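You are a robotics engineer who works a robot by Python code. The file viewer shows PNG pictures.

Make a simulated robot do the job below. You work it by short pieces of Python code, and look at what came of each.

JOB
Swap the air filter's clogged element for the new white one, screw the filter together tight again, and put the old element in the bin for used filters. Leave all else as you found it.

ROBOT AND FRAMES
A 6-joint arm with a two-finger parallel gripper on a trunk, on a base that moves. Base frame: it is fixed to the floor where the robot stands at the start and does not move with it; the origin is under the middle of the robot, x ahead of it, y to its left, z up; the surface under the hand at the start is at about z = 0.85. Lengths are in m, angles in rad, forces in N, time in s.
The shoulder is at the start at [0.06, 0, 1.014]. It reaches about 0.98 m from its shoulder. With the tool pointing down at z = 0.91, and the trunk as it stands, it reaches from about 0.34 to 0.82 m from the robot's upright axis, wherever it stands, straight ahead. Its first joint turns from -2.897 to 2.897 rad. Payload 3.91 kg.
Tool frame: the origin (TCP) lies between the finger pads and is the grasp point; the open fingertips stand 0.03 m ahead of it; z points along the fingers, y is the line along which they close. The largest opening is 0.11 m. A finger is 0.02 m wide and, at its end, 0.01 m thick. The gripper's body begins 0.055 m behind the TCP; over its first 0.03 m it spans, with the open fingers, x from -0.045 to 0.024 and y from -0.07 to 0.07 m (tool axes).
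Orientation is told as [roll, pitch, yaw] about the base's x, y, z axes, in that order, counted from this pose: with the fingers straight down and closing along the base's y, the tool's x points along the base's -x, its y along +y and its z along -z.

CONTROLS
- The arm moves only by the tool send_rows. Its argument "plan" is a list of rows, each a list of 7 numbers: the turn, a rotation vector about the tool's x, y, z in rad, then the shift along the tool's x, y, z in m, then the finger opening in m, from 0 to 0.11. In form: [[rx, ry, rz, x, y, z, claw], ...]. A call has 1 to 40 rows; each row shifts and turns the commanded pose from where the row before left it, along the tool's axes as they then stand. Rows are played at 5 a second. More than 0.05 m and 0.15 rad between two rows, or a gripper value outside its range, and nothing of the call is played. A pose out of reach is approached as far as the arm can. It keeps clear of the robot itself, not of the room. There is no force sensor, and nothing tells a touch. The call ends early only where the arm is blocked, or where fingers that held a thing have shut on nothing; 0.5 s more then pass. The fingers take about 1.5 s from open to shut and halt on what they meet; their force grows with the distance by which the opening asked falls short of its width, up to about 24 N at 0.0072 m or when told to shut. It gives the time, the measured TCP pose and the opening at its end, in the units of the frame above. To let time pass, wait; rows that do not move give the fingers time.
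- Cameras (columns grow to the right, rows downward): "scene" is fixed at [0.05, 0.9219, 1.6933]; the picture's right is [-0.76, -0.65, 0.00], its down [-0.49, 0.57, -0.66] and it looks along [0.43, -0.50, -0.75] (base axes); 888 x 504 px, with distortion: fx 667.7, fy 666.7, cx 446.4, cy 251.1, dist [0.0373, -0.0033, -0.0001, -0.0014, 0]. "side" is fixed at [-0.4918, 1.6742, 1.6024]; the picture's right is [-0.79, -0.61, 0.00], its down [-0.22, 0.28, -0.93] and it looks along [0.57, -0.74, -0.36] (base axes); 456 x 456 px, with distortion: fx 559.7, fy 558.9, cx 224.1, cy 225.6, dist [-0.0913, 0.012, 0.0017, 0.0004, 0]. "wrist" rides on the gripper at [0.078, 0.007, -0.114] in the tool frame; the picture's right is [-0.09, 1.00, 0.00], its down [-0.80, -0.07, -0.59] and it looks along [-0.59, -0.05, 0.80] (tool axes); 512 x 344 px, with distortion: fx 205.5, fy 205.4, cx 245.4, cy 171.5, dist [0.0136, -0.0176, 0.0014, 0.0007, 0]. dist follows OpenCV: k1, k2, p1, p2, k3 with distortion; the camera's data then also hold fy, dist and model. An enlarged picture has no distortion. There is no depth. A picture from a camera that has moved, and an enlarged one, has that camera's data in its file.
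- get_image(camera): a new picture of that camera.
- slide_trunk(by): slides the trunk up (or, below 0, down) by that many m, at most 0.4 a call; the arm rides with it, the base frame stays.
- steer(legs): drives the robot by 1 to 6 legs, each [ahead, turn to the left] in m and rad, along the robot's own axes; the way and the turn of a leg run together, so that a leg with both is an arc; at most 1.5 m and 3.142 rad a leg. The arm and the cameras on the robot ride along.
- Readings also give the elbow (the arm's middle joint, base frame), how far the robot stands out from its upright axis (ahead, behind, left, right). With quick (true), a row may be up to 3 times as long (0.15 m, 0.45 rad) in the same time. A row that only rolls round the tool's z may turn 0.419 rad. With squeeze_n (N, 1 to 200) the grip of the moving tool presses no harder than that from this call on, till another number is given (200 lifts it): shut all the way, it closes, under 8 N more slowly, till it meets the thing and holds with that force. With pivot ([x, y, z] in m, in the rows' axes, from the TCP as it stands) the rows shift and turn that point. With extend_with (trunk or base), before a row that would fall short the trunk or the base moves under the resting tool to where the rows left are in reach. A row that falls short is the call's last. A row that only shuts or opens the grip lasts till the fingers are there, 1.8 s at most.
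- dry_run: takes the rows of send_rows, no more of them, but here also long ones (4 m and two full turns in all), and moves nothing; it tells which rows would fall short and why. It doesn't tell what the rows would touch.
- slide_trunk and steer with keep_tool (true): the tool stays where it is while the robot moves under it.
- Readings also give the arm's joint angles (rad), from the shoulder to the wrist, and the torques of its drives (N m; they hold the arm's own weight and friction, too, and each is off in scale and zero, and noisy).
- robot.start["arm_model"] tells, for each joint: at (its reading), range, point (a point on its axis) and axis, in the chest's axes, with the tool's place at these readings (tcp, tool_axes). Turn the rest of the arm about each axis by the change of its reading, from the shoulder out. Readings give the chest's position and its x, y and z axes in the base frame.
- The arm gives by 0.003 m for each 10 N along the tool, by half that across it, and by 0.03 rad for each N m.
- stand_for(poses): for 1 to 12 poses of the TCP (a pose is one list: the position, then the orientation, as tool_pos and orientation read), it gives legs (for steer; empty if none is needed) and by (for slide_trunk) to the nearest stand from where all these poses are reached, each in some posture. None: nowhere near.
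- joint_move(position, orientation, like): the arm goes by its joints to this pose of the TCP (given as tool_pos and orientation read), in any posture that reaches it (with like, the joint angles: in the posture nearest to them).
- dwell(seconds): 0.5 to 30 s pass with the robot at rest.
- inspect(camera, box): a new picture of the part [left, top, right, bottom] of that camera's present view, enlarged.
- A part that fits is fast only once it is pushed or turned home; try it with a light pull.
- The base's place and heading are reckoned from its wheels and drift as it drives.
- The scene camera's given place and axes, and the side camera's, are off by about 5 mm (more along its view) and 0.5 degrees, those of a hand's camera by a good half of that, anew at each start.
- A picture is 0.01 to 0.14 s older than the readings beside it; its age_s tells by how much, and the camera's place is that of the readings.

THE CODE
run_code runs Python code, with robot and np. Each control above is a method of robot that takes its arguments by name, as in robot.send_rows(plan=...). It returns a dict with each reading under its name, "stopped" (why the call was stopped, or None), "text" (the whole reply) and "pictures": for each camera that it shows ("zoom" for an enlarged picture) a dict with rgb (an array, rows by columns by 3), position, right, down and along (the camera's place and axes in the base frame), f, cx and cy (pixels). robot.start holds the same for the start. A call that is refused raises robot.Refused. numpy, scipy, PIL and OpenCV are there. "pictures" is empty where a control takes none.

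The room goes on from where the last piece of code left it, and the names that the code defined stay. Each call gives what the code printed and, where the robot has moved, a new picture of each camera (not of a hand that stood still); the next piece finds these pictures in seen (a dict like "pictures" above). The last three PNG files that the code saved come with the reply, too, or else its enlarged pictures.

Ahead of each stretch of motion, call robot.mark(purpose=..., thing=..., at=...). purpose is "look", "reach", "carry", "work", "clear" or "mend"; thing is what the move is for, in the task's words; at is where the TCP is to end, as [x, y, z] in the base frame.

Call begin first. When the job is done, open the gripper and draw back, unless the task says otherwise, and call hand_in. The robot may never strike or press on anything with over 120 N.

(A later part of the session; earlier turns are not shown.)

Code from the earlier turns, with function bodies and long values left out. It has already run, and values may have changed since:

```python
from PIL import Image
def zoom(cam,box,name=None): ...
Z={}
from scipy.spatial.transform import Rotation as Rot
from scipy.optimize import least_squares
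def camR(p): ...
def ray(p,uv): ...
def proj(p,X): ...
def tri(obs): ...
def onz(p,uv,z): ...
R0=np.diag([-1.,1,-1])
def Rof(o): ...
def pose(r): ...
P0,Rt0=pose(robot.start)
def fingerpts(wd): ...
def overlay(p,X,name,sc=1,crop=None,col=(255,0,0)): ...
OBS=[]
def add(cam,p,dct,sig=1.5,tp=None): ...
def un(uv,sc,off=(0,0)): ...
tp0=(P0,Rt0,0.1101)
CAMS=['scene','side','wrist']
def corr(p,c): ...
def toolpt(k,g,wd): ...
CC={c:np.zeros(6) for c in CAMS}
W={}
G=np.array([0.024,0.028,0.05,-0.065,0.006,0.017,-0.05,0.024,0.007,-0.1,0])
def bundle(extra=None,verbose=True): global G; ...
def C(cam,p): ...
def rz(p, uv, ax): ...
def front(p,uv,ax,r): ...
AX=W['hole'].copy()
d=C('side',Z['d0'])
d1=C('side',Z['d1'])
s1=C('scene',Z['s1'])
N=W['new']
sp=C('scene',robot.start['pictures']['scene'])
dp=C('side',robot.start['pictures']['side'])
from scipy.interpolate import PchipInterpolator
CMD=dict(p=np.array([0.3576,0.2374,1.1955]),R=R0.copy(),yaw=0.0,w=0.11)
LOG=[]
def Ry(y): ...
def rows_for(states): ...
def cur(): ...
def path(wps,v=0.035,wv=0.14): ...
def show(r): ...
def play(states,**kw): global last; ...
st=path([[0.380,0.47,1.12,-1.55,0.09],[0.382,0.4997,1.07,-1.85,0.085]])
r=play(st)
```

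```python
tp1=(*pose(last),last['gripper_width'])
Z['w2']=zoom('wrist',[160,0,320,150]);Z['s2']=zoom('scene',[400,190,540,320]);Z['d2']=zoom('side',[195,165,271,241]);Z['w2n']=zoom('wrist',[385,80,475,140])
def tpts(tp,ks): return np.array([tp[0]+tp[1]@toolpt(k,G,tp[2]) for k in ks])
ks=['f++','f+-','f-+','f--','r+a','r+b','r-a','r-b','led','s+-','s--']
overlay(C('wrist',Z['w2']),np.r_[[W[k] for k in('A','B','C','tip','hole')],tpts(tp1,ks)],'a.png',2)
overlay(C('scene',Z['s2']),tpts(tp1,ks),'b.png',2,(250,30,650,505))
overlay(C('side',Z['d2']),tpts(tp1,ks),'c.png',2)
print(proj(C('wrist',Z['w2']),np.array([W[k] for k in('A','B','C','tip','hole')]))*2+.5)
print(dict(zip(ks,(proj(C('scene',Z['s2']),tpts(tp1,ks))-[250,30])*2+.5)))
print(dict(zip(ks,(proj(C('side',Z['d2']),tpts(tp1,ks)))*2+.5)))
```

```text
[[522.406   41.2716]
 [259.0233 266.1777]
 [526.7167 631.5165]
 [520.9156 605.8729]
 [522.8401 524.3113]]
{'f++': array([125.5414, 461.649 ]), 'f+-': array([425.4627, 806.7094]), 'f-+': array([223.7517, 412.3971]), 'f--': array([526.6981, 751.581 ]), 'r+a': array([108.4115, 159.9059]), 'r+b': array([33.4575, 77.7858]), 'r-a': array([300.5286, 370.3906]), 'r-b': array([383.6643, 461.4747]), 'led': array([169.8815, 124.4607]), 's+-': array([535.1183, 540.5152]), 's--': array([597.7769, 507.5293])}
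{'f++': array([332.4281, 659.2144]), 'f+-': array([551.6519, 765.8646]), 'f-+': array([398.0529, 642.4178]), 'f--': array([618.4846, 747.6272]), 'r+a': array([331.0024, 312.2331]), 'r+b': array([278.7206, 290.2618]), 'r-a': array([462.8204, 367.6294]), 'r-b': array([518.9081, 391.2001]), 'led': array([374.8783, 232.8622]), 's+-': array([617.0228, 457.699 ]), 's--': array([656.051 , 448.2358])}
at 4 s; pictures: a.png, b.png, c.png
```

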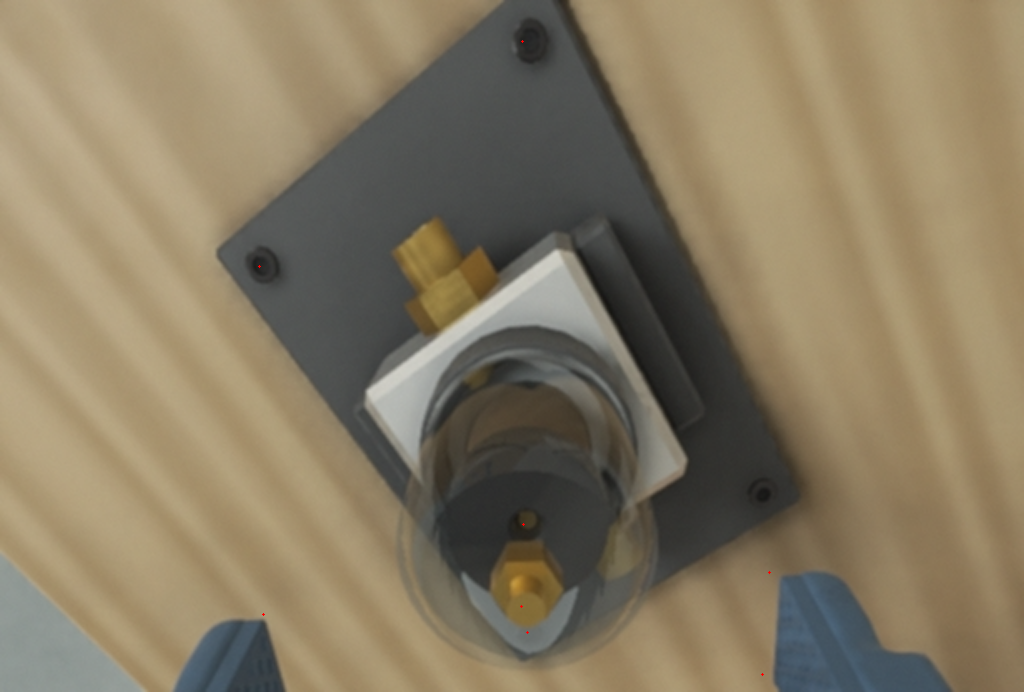

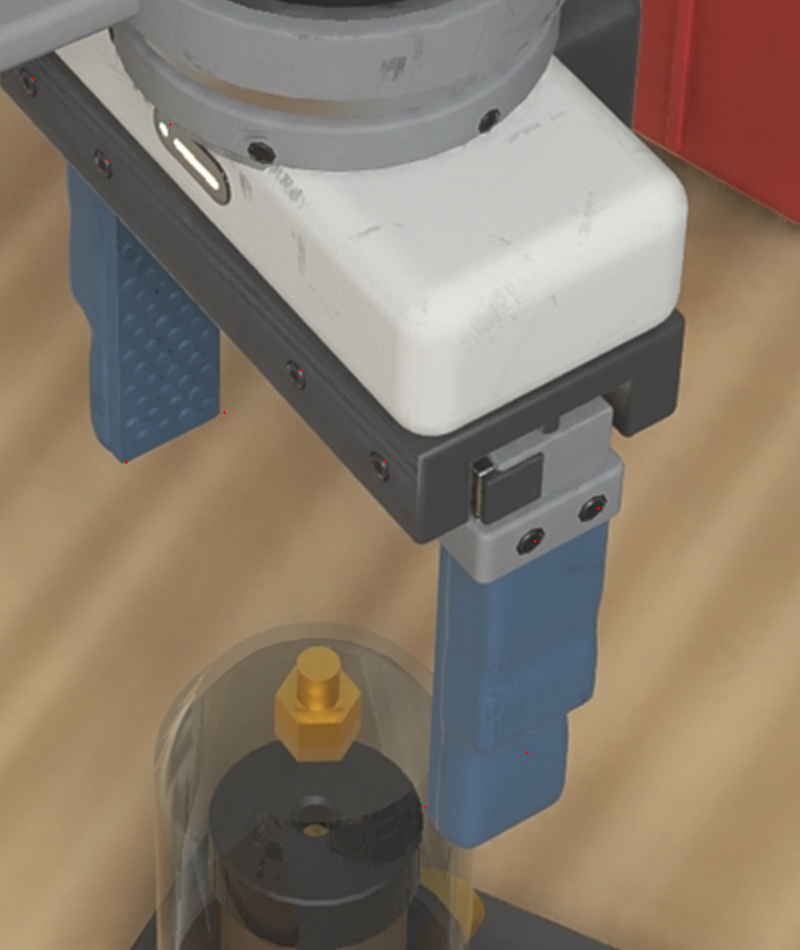

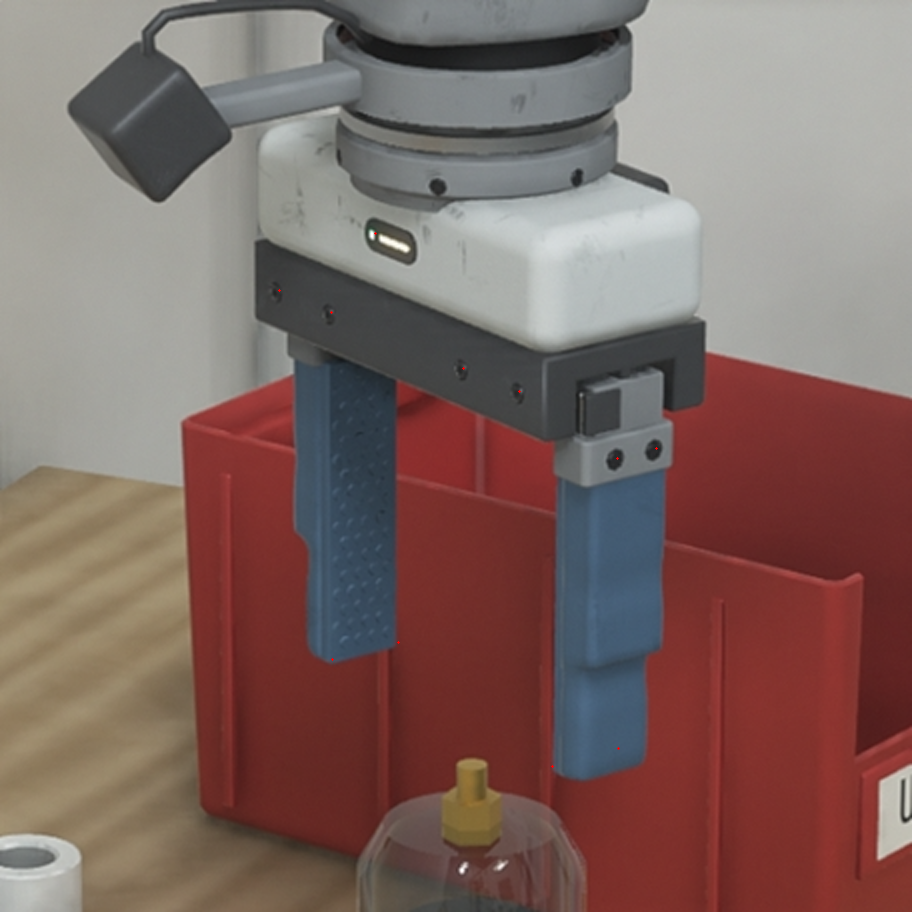

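```python
add('wrist',Z['w2'],{k:un(v,2) for k,v in dict(A=(531,41),B=(263,265),D=(763,493),tip=(526,609),hole=(526,525)).items()},1.0)
add('wrist',Z['w0'],dict(D=(86,307)))
add('wrist',Z['w2'],{k:un(v,2) for k,v in {'f++':(780,575),'f+-':(266,619)}.items()},2.0,tp1)
add('scene',Z['s2'],{k:un(v,2,(250,30)) for k,v in {'f++':(123,464),'f-+':(220,414),'r+b':(28,81),'r+a':(102,163),'r-a':(295,374),'r-b':(378,465),'led':(163,129),'s+-':(530,542),'s--':(592,508)}.items()},1.0,tp1)
add('side',Z['d2'],{k:un(v,2) for k,v in {'f++':(331,662),'f-+':(396,647),'r+b':(275,292),'r+a':(327,314),'r-a':(460,370),'r-b':(516,393),'led':(371,235),'s+-':(615,459),'s--':(654,449)}.items()},.7,tp1)
bundle()
overlay(C('wrist',Z['w2n']),W['new'],'a.png',2);print(proj(C('wrist',Z['w2n']),W['new'])*2+.5)
Z['w2g']=zoom('wrist',[95,110,395,230]);overlay(C('wrist',Z['w2g']),tpts(tp1,ks),'b.png',2)
```

```text
rms 0.45023873456015345
{'scene': array([ 0.0046, -0.0026,  0.0016,  0.0032,  0.0015,  0.0174]), 'side': array([-0.0017, -0.0028,  0.001 ,  0.0017,  0.0034,  0.0095]), 'wrist': array([-0.0027,  0.0002,  0.0002,  0.0028,  0.0018,  0.001 ])}
G [ 0.0232  0.0251  0.0457 -0.0634  0.0055  0.0163 -0.048   0.0245  0.0065 -0.0871 -0.0002]
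A [0.4147 0.5812 0.8589] [0.0004 0.0004 0.0009]
B [0.3193 0.5606 0.8589] [0.0004 0.0004 0.0009]
C [0.3501 0.4161 0.859 ] [0.0005 0.0006 0.0009]
D [0.4456 0.4367 0.8592] [0.0006 0.0007 0.0018]
L1 [0.4575 0.2083 0.9101] [0.0009 0.0009 0.0015]
L2 [0.4574 0.2085 0.8865] [0.0009 0.001  0.0015]
L3 [0.4577 0.1036 0.9108] [0.001  0.0013 0.0017]
L4 [0.4579 0.103  0.8865] [0.001  0.0013 0.0018]
b1 [0.6908 0.2269 0.9727] [0.0028 0.0032 0.0027]
b2 [0.6879 0.0852 0.9749] [0.0032 0.0041 0.0029]
b3 [0.4612 0.082  0.9737] [0.002  0.0035 0.0025]
b4 [0.4586 0.2279 0.9741] [0.0018 0.0027 0.0023]
hole [0.3824 0.499  0.9824] [0.0003 0.0003 0.0009]
new [0.6447 0.3559 0.889 ] [0.0009 0.0007 0.0013]
tip [0.3824 0.4989 1.024 ] [0.0003 0.0003 0.0008]
big wrist f++ [-5.1006 -1.5093]
big side f-+ [ 0.4192 -1.0574]
[[618.935  420.2526]]
at 4 s; pictures: a.png, b.png
```

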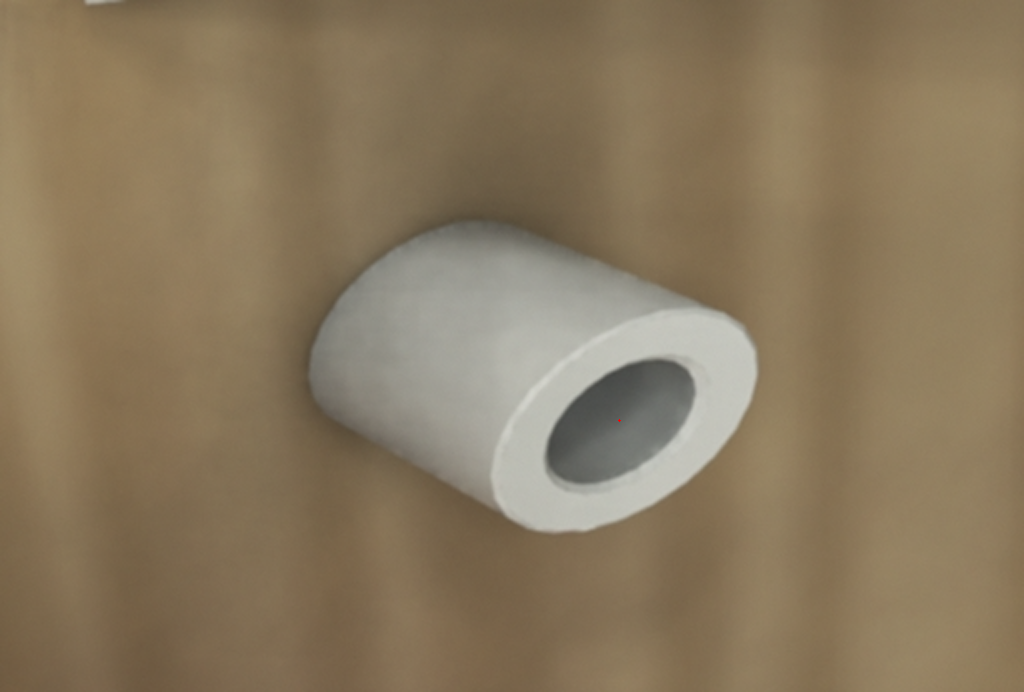

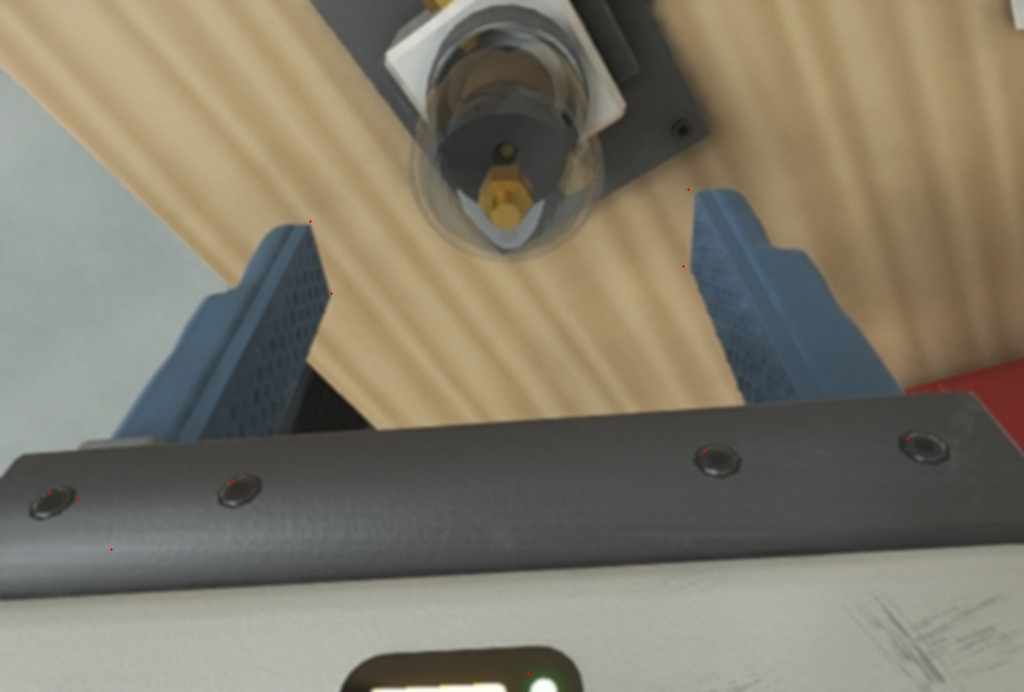

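```python
AM=robot.start['arm_model']
def fk(r):
    q=np.array(r['joint angles'])-np.array(AM['at']);p=np.array(AM['tcp']);R=np.array(AM['tool_axes']).T
    for i in range(6,-1,-1):
        a=np.array(AM['axis'][i]);
        if np.linalg.norm(a)<.5: continue
        Q=Rot.from_rotvec(a/np.linalg.norm(a)*q[i]).as_matrix();c=np.array(AM['point'][i]);p=c+Q@(p-c);R=Q@R
    Cx=np.array(r['chest axes']).T
    return np.array(r['chest position'])+Cx@p,Cx@R
for p,tp,r in((Z['wg'],tp0,robot.start),(robot.start['pictures']['wrist'],tp0,robot.start),(Z['w2g'],tp1,last),(seen['wrist'],tp1,last)):
    print(tp[1].T@(p['position']-tp[0]),(tp[1].T@camR(p)).T.ravel(),fk(r)[0],tp[0])
r=robot.get_image(camera='wrist');print(r.keys(),r['text'])
```

```text
[ 0.0788  0.0064 -0.1141] [-0.0882  0.9961  0.001  -0.8011 -0.0703 -0.5944 -0.5921 -0.0533  0.8041] [0.3573 0.2378 1.1963] [0.3581 0.2377 1.195 ]
[ 0.0788  0.0064 -0.1141] [-0.0882  0.9961  0.001  -0.8011 -0.0703 -0.5944 -0.5921 -0.0533  0.8041] [0.3573 0.2378 1.1963] [0.3581 0.2377 1.195 ]
[ 0.0788  0.0076 -0.1155] [-0.0888  0.996   0.0001 -0.8005 -0.0714 -0.5949 -0.5926 -0.0529  0.8038] [0.3812 0.4999 1.0706] [0.3817 0.4997 1.069 ]
[ 0.0788  0.0076 -0.1155] [-0.0888  0.996   0.0001 -0.8005 -0.0714 -0.5949 -0.5926 -0.0529  0.8038] [0.3812 0.4999 1.0706] [0.3817 0.4997 1.069 ]
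dict_keys(['stopped', 'text', 'taken', 'pictures']) taken
at 4 s; pictures: none, as the robot has not moved
```

```python
MP=np.array([0.0785,0.007,-0.1143]);MR=Rot.from_matrix(np.array([[-0.0885,0.9961,0.0005],[-0.8008,-0.0708,-0.5947],[-0.5924,-0.0531,0.804]]).T).as_matrix()
def best(r,wp=None,cmd=None):
    ps=[np.array(r['tool_pos']),fk(r)[0]];Rs=[Rof(r['orientation']),fk(r)[1]]
    if wp is not None:
        R=camR(wp)@MR.T;Rs.append(R);ps.append(wp['position']-R@MP)
    if cmd is not None: ps.append(np.array(cmd[:3]))
    return np.mean(ps,0),Rot.from_matrix(np.array(Rs)).mean().as_matrix(),r['gripper_width']
def wfix(p,tp):
    q=dict(p);q['position']=tp[0]+tp[1]@MP;q['right'],q['down'],q['along']=(tp[1]@MR).T;return q
b0=best(robot.start,Z['wg']);b1=best(last,Z['w2'],cur());print(b0[0],b1[0])
NEW=[]
for cam,p,k,uv,sig,tp in OBS:
    b=b1 if any(p is Z[n] for n in('w2','s2','d2')) else b0
    NEW.append((cam,wfix(p,b) if cam=='wrist' else p,k,uv,sig,None if tp is None else b))
OBS[:]=NEW
add('wrist',wfix(Z['w2n'],b1),dict(new=un((623,420),2)),2)
add('wrist',wfix(Z['w2g'],b1),{k:un(v,2) for k,v in {'r-b':(53,502),'r-a':(240,490),'r+a':(717,460),'r+b':(924,447),'f-+':(691,270),'f--':(331,296)}.items()},1,b1)
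bundle()
```

```text
[0.3577 0.2375 1.1954] [0.3818 0.4998 1.07  ]
rms 0.40199469885805866
{'scene': array([ 0.003 , -0.0035,  0.0033,  0.0038, -0.0003,  0.0166]), 'side': array([-0.0028, -0.0027,  0.0029,  0.0015,  0.0009,  0.0093]), 'wrist': array([-0.0017,  0.0022,  0.0012,  0.002 ,  0.0016,  0.0011])}
G [ 0.023   0.0251  0.0456 -0.0633  0.0055  0.0164 -0.0481  0.0244  0.0064 -0.0871 -0.0001]
A [0.4145 0.5818 0.8601] [0.0004 0.0004 0.0009]
B [0.3192 0.5613 0.8601] [0.0004 0.0004 0.0009]
C [0.3499 0.4171 0.8602] [0.0005 0.0006 0.0009]
D [0.4453 0.4377 0.86  ] [0.0006 0.0007 0.0018]
L1 [0.4572 0.2091 0.9107] [0.0008 0.0009 0.0015]
L2 [0.4571 0.2094 0.8872] [0.0009 0.0009 0.0015]
L3 [0.4572 0.1046 0.9113] [0.001  0.0013 0.0017]
L4 [0.4574 0.104  0.887 ] [0.001  0.0013 0.0018]
b1 [0.6902 0.2275 0.9736] [0.0028 0.0031 0.0026]
b2 [0.687  0.0861 0.9756] [0.0031 0.0041 0.0029]
b3 [0.4607 0.0829 0.9741] [0.002  0.0035 0.0025]
b4 [0.4582 0.2286 0.9747] [0.0017 0.0027 0.0023]
hole [0.382  0.4998 0.9835] [0.0003 0.0003 0.0009]
new [0.6443 0.3568 0.8901] [0.0008 0.0007 0.0013]
tip [0.3821 0.4997 1.025 ] [0.0002 0.0003 0.0008]
big side f-+ [ 0.2664 -1.0556]
at 4 s; pictures: none, as the robot has not moved
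```

```python
AX=np.array([0.382,0.4997])
try: print(robot.dry_run(plan=[[0,0,-0.4,0,0,-0.0001,0.085]])['text'])
except robot.Refused as e: print(e)
st=path([[*AX,0.983,-1.85,0.075]],v=0.025)+[[*AX,0.983,-1.85,0.0]]
r=play(st)
```

```text
every row is in reach
t 6.0 pos [0.3821, 0.5002, 0.9839] err mm [0.1 0.5 0.9] rp [ 0.    -0.001] yaw -1.850 dyaw -0.002 w 0.0548 q7 2.85 tq [0.12, -21.26, -0.32, -7.81, -0.13, -0.09, -0.05]
at 6 s; pictures: scene, wrist, side
```

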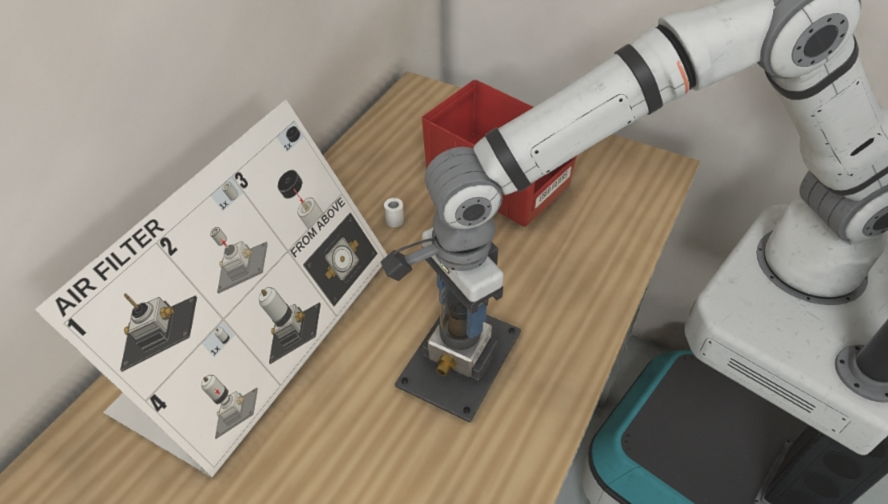

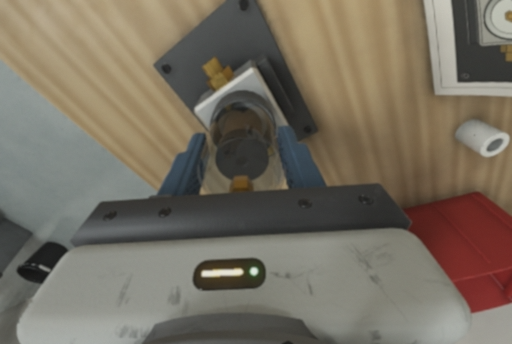

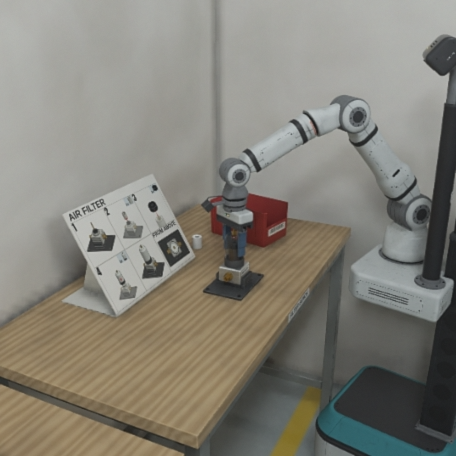

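```python
BD=[197,215,273,291];BS=[415,290,505,375];BW=[180,90,310,200]
def snap(tag):
    Z[tag+'d']=zoom('side',BD);Z[tag+'s']=zoom('scene',BS);Z[tag+'w']=zoom('wrist',BW);Z[tag+'tp']=best(last,Z[tag+'w'])
    print(tag,'best pose',Z[tag+'tp'][0])
def pair(t1,t2):
    Image.fromarray(np.hstack([Z[t1+'d']['rgb'],Z[t2+'d']['rgb']])).resize((1368,684),Image.BICUBIC).save('a.png')
    Image.fromarray(np.hstack([Z[t1+'s']['rgb'][:,170:720],Z[t2+'s']['rgb'][:,170:720]])).save('b.png')
    Image.fromarray(np.hstack([Z[t1+'w']['rgb'],Z[t2+'w']['rgb']])).resize((1536,519),Image.BICUBIC).save('c.png')
def twist(dy,dz=0,step=0.35,w=None,ramp=(0.3,0.65),end=(0.7,0.35)):
    n=max(int(np.ceil(abs(dy)/step-sum(ramp)-sum(end))),0);wt=np.r_[ramp,np.ones(n),end];u=np.cumsum(wt)/wt.sum();c=cur()
    return [np.r_[c[0],c[1],c[2]+dz*k,c[3]+dy*k,c[4] if w is None else w] for k in u]
snap('g0')
robot.mark(purpose='work',thing="unscrew the air filter's bowl",at=[*AX,0.985])
try: r=play(twist(np.pi,0.001,ramp=(.2,.4,.7)))
except robot.Refused as e:
    print(e);r=play(twist(np.pi,0,ramp=(.2,.4,.7)))
snap('g1');pair('g0','g1')
```

```text
g0 best pose [0.3823 0.4996 0.9835]
t 8.8 pos [0.3819, 0.5004, 0.9847] err mm [-0.1  0.7  0.7] rp [ 0.    -0.001] yaw 1.292 dyaw 0.006 w 0.0548 q7 -0.297 tq [0.76, -19.76, -0.41, -6.16, -0.42, 0.92, -0.1]  
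g1 best pose [0.3825 0.5003 0.9851]
at 9 s; pictures: scene, wrist, side, a.png, b.png, c.png
```

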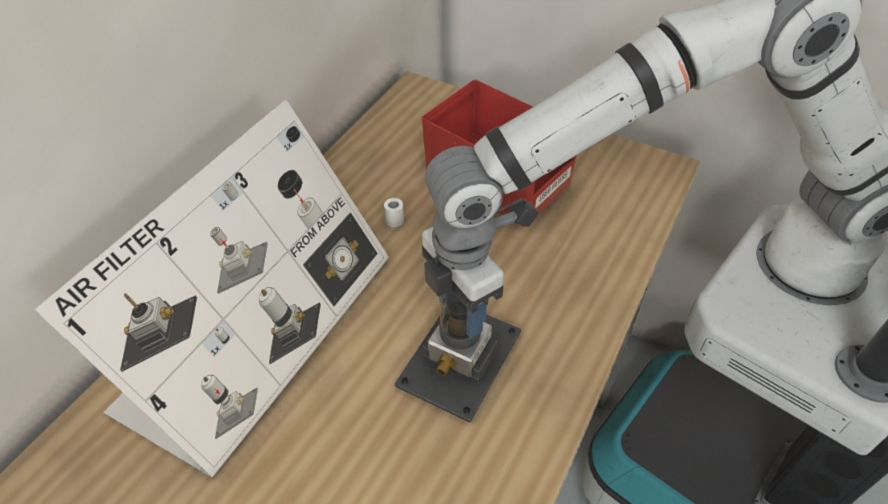

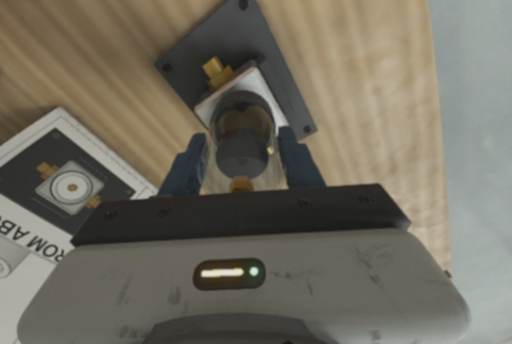

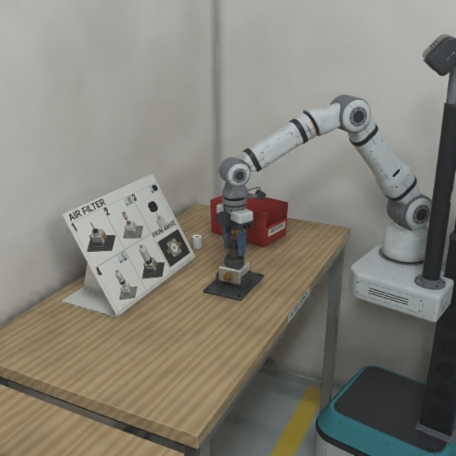

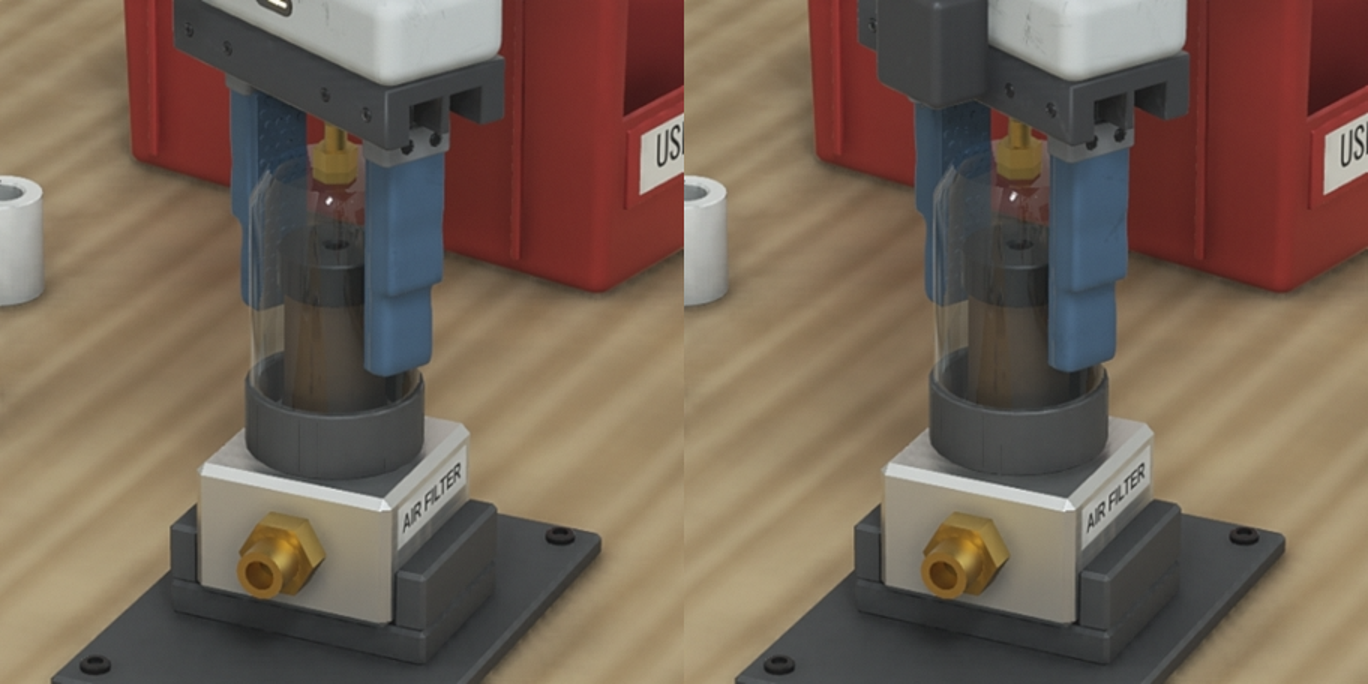

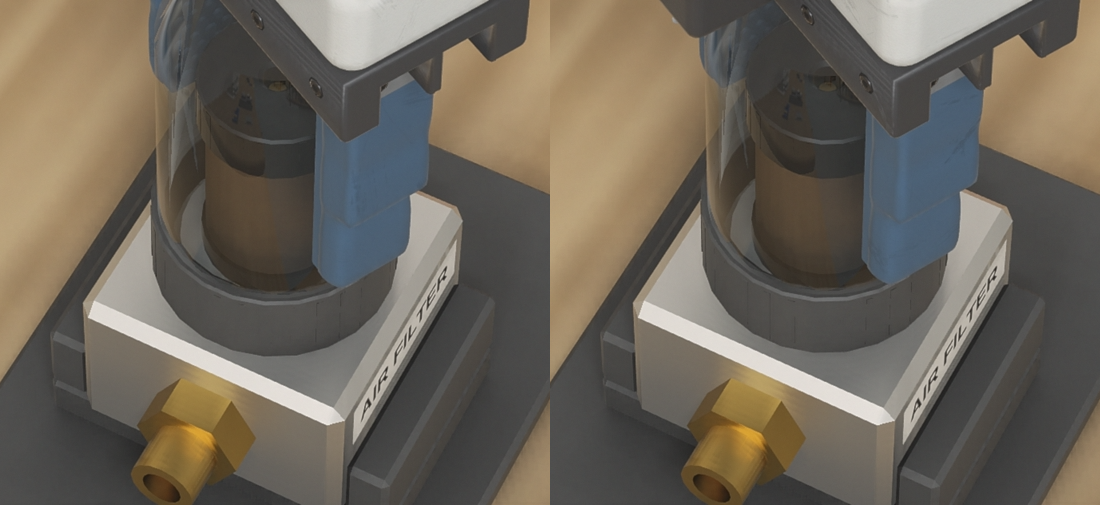

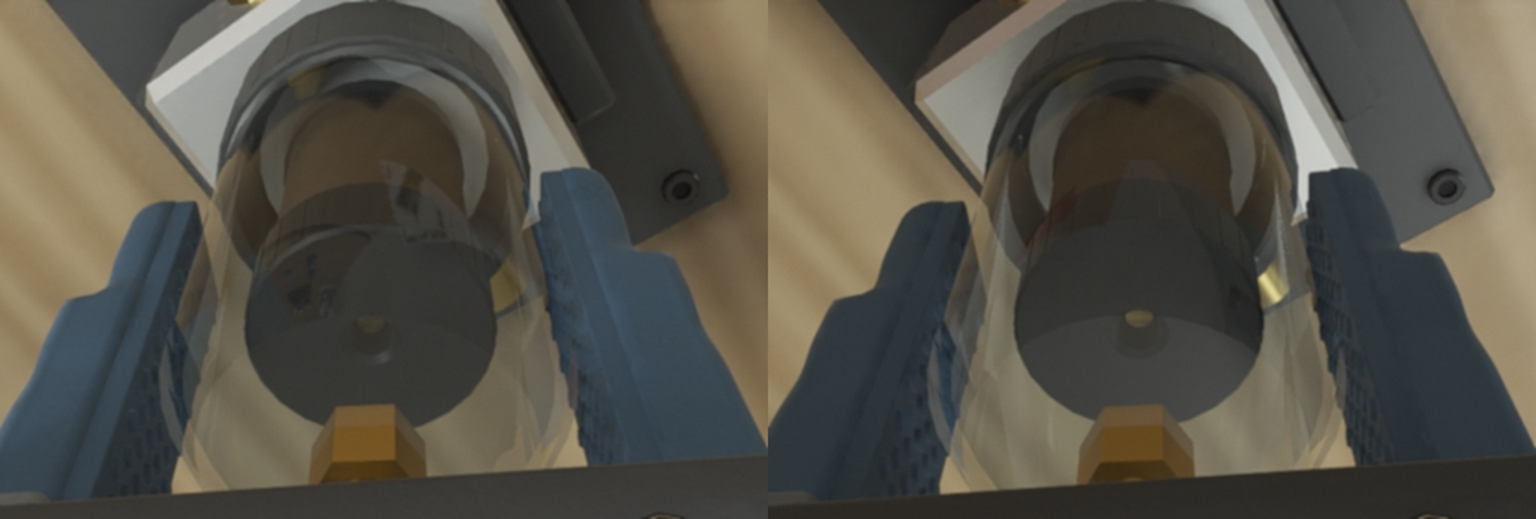

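```python
from scipy.ndimage import map_coordinates,gaussian_filter1d
def edgeprof(p,cam,r,z0,z1,a0=-0.5,a1=0.5,ax=None):
    ax=AX if ax is None else ax;q=C(cam,p);v=q['position'][:2]-ax;a=np.arctan2(v[1],v[0])+np.linspace(a0,a1,41);zs=np.arange(z0,z1,0.00005)
    X=np.array([[ax[0]+r*np.cos(t),ax[1]+r*np.sin(t),z] for z in zs for t in a]);uv=proj(q,X)
    g=np.stack([map_coordinates(p['rgb'][...,c].astype(float),[uv[:,1],uv[:,0]],order=1).reshape(len(zs),-1).mean(1) for c in range(3)],1)
    dg=np.linalg.norm(gaussian_filter1d(g,5,axis=0,order=1),axis=1)
    from scipy.signal import find_peaks
    pk,_=find_peaks(dg);pk=sorted(pk,key=lambda i:-dg[i])[:3]
    return [(round(float(zs[i]),5),round(float(dg[i]),2)) for i in pk]
def ring(t): print(t,'ring',edgeprof(Z[t+'s'],'scene',.029,.909,.930),edgeprof(Z[t+'d'],'side',.029,.909,.930,-.8,0))
ring('g0');ring('g1')
r=play(twist(2.6,0.003))
snap('g2');ring('g2');pair('g1','g2')
```

```text
g0 ring [(0.9172, 4.08), (0.91225, 1.99), (0.9101, 0.55)] [(0.9144, 7.85), (0.90965, 3.67), (0.9163, 1.42)]
g1 ring [(0.9187, 3.47), (0.9123, 2.01), (0.9109, 0.78)] [(0.9144, 7.59), (0.90965, 3.73), (0.9177, 1.39)]
t 11.1 pos [0.3824, 0.5015, 0.9856] err mm [ 0.4  1.8 -1.4] rp [0. 0.] yaw 3.892 dyaw 0.001 w 0.0548 q7 -2.894 tq [1.59, -22.93, -0.44, -7.74, -0.59, 0.14, -0.12]  
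g2 best pose [0.3822 0.5    0.9856]
g2 ring [(0.91995, 4.08), (0.9123, 1.95), (0.9211, 0.14)] [(0.9144, 6.81), (0.90965, 3.75), (0.91875, 1.75)]
at 11 s; pictures: scene, wrist, side, a.png, b.png, c.png
```

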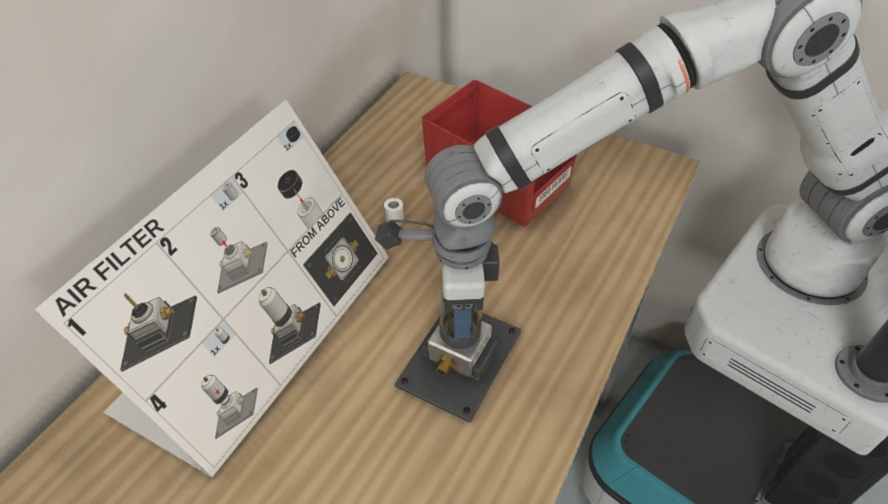

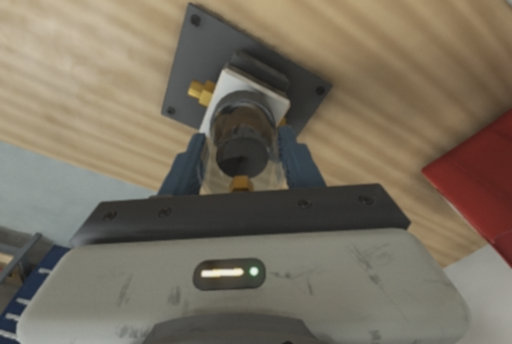

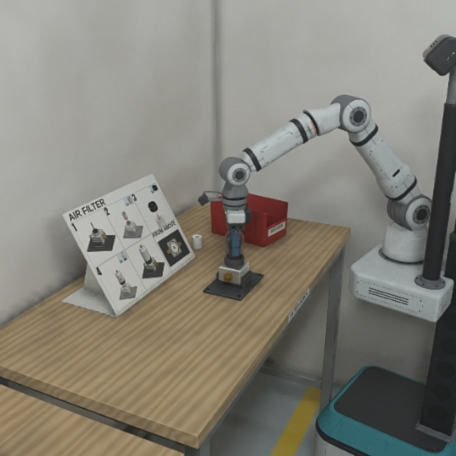

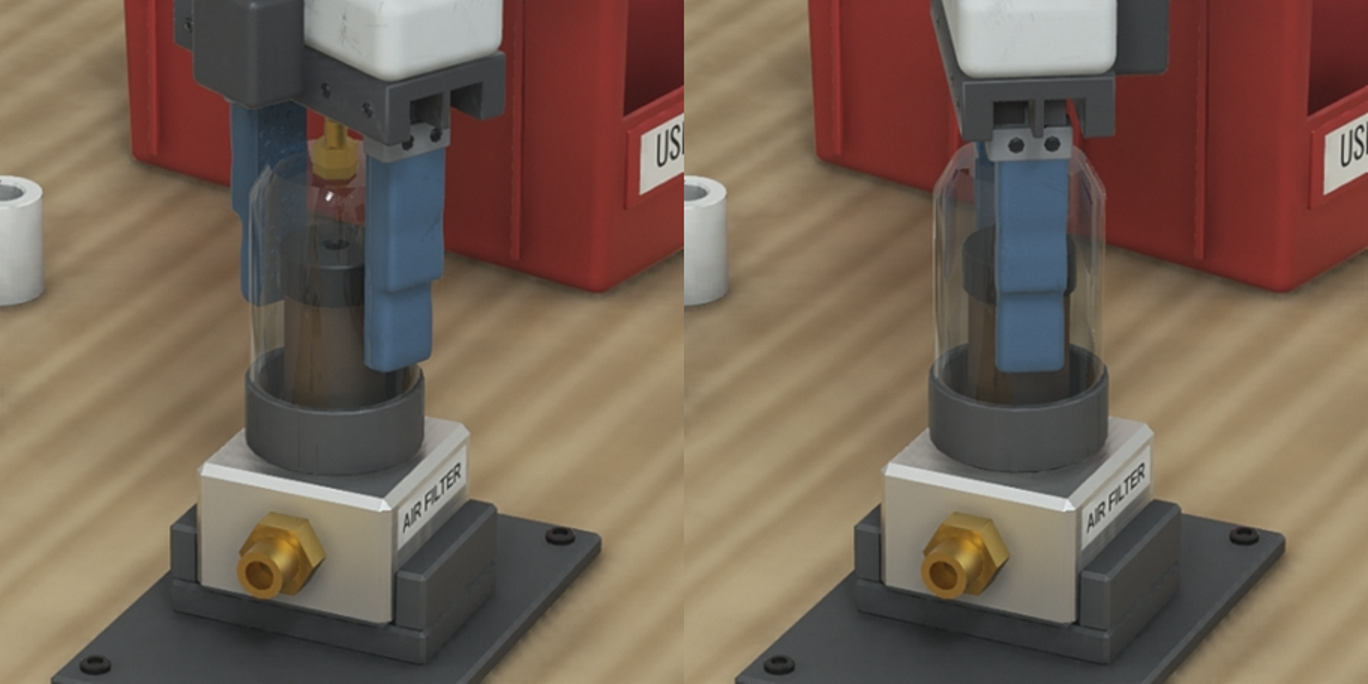

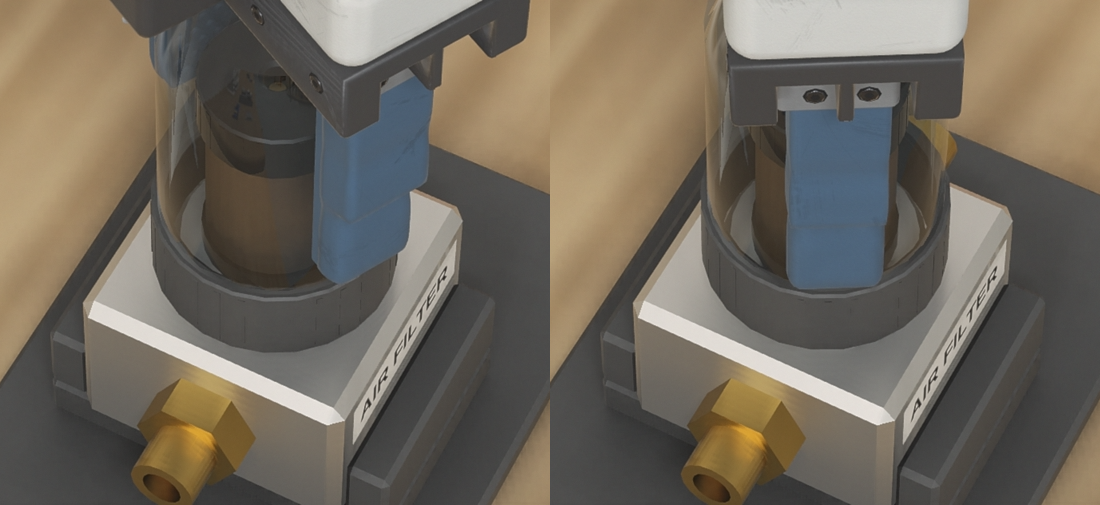

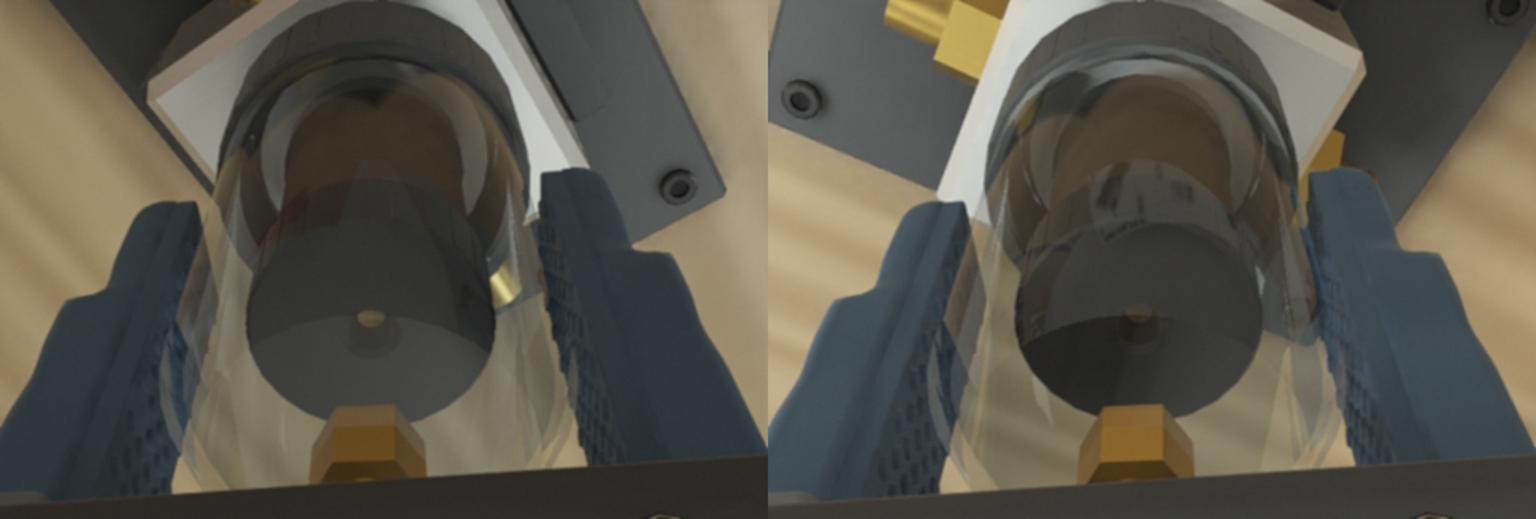

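```python
PIT=0.003/(2*np.pi)
def seq(*fns):
    # chain state generators without moving
    save=dict(CMD);out=[]
    for f in fns:
        s=f();out+=list(s);e=s[-1];CMD.update(p=np.array(e[:3],float),yaw=float(e[3]),R=Ry(e[3]),w=float(e[4]))
    CMD.update(save);return out
def grip(w): c=cur();c[4]=w;return [c]
bowl_turn=np.pi+2.6
st=seq(lambda:grip(0.068),lambda:twist(-5.76,0.983+PIT*bowl_turn-CMD['p'][2],step=.41),lambda:grip(0),lambda:twist(np.pi,PIT*np.pi+0.002,step=.4))
print(len(st));r=play(st);bowl_turn+=np.pi
snap('g3');ring('g3');print('on thread',.9172+PIT*bowl_turn);pair('g2','g3')
```

```text
29
t 18.3 pos [0.3831, 0.5023, 0.9888] err mm [ 1.1  2.6 -0.4] rp [0.    0.002] yaw 1.273 dyaw 0.003 w 0.0548 q7 -0.276 tq [1.07, -22.84, -0.27, -6.9, -0.46, 0.61, -0.06]  
g3 best pose [0.383  0.5012 0.9884]
g3 ring [(0.92145, 5.43), (0.9123, 1.77), (0.9204, 0.2)] [(0.91435, 5.5), (0.90965, 3.7), (0.92045, 2.77)]
on thread 0.9214414085561168
at 18 s; pictures: scene, wrist, side, a.png, b.png, c.png
```

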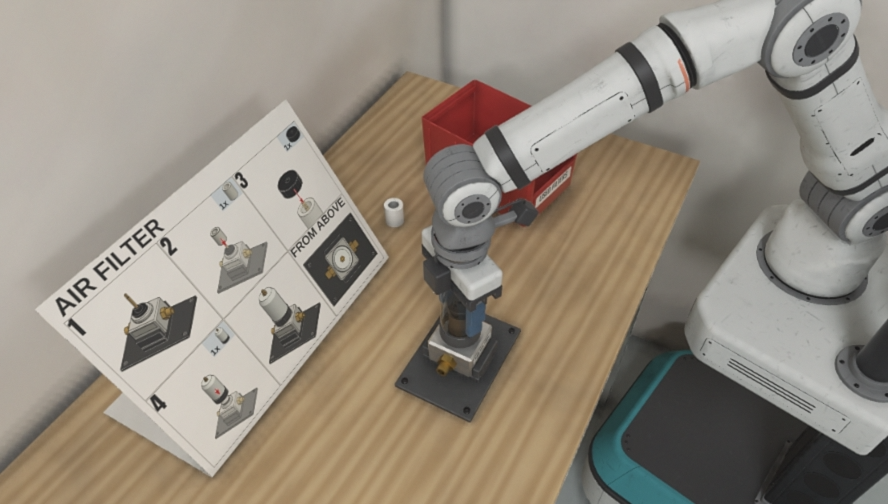

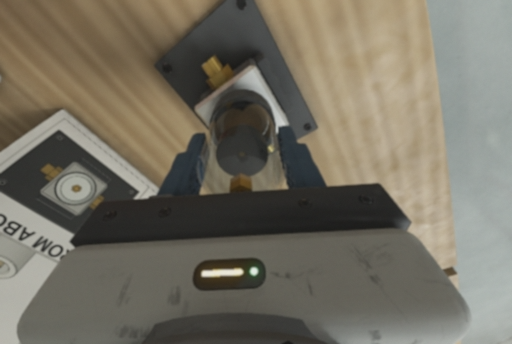

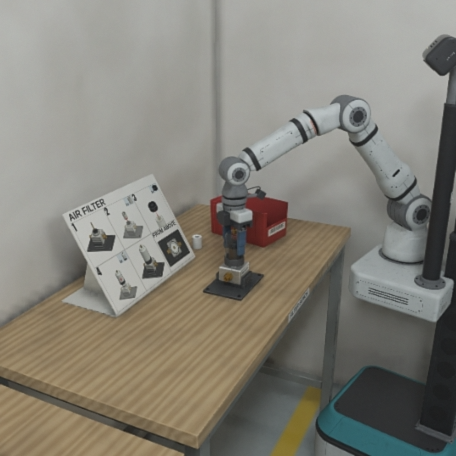

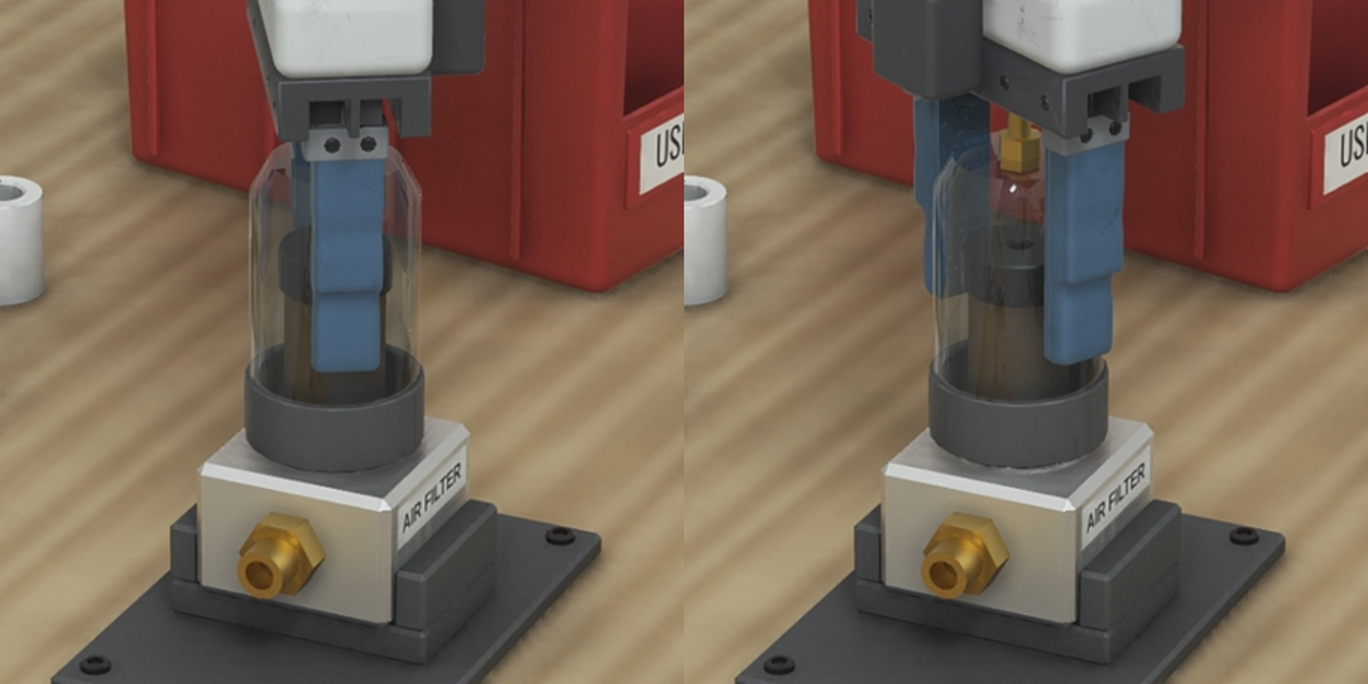

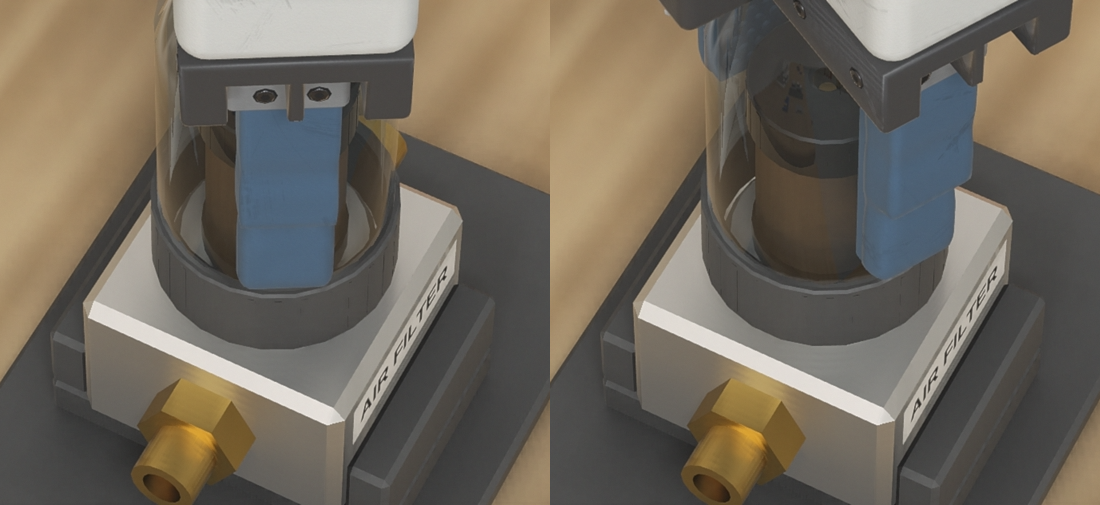

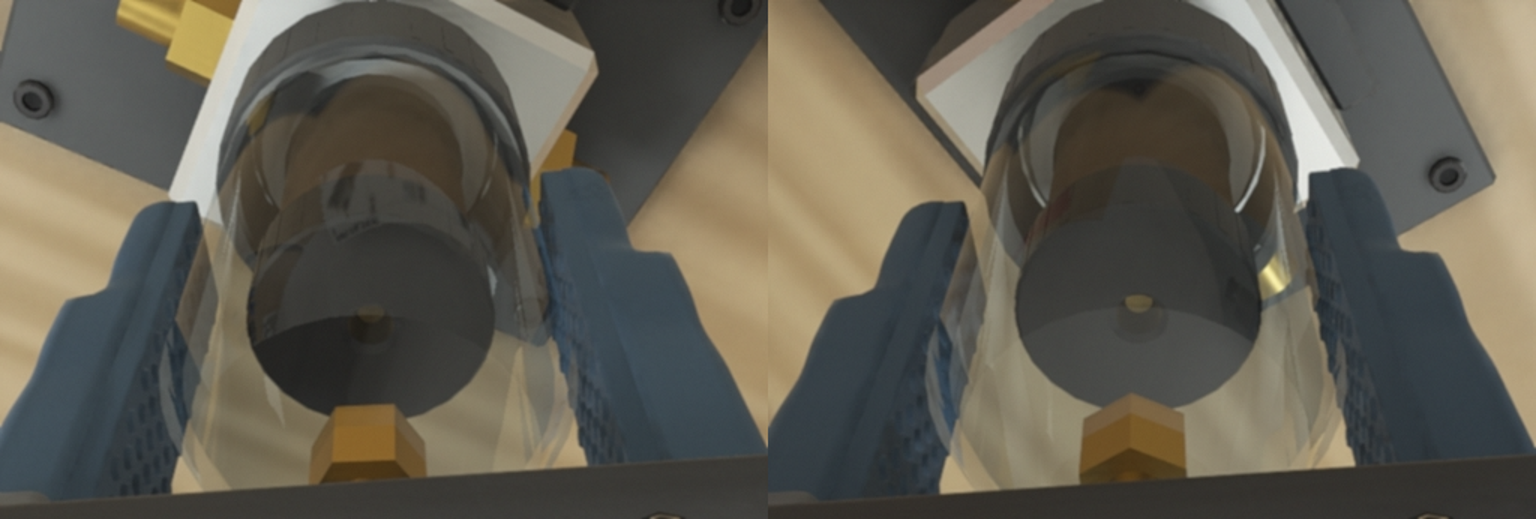

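```python
for c,r in LOG: print(c[:4],r['tool_pos'],fk(r)[0],r['chest position'],r['robot x, y, heading'],r['joint angles'])
print(last['text'])
print(robot.dry_run(plan=[[0,0,0,0,0,0,0]]))
```

```text
[ 0.382   0.4997  1.07   -1.85  ] [0.3817, 0.4997, 1.069] [0.3812 0.4999 1.0706] [-0.0003, -0.0, 1.0142] [-0.0013, 0.0018, 0.001] [-1.0, 0.511, 0.0, 1.349, -0.002, 1.279, 2.85]
[ 0.382   0.4997  0.983  -1.85  ] [0.3821, 0.5002, 0.9839] [0.3822 0.5    0.984 ] [-0.0002, 0.0001, 1.0141] [-0.0013, 0.0018, 0.001] [-0.998, 0.579, 0.0, 1.478, 0.0, 1.086, 2.85]
[0.382  0.4997 0.984  1.2916] [0.3819, 0.5004, 0.9847] [0.3822 0.5003 0.9856] [-0.0002, 0.0003, 1.0141] [-0.0013, 0.0018, 0.001] [-0.998, 0.576, 0.0, 1.478, 0.0, 1.086, -0.297]
[0.382  0.4997 0.987  3.8916] [0.3824, 0.5015, 0.9856] [0.3815 0.4999 0.986 ] [-0.0003, 0.0003, 1.0141] [-0.0013, 0.0018, 0.001] [-0.998, 0.576, 0.0, 1.477, 0.002, 1.091, -2.894]
[0.382  0.4997 0.9892 1.2732] [0.3831, 0.5023, 0.9888] [0.3827 0.5011 0.9883] [-0.0001, 0.0005, 1.0142] [-0.0013, 0.0018, 0.001] [-0.998, 0.576, 0.0, 1.47, 0.0, 1.096, -0.276]
t: 18.3
tool_pos: [0.3831, 0.5023, 0.9888]
orientation: [0.0, 0.002, 1.276]
gripper_width: 0.0548
joint angles: [-0.998, 0.576, 0.0, 1.47, 0.0, 1.096, -0.276]
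joint torques: [1.07, -22.84, -0.27, -6.9, -0.46, 0.61, -0.06]
elbow: [0.1954, 0.2073, 1.3293]
joints allow a turn about the tool's z of: [3.142, -2.618]
trunk travel left (down, up): [-0.439, 0.171]
robot x, y, heading: [-0.0013, 0.0018, 0.001]
stands out: [0.443, 0.26, 0.557, 0.263]
chest position: [-0.0001, 0.0005, 1.0142]
chest axes: [[1.0, 0.0, -0.0002], [0.0, 1.0, -0.0005], [0.0002, 0.0005, 1.0]]
{'stopped': None, 'text': 'every row is in reach', 'every row is in reach': '', 'pictures': {}}
at 18 s; pictures: scene, wrist, side
```

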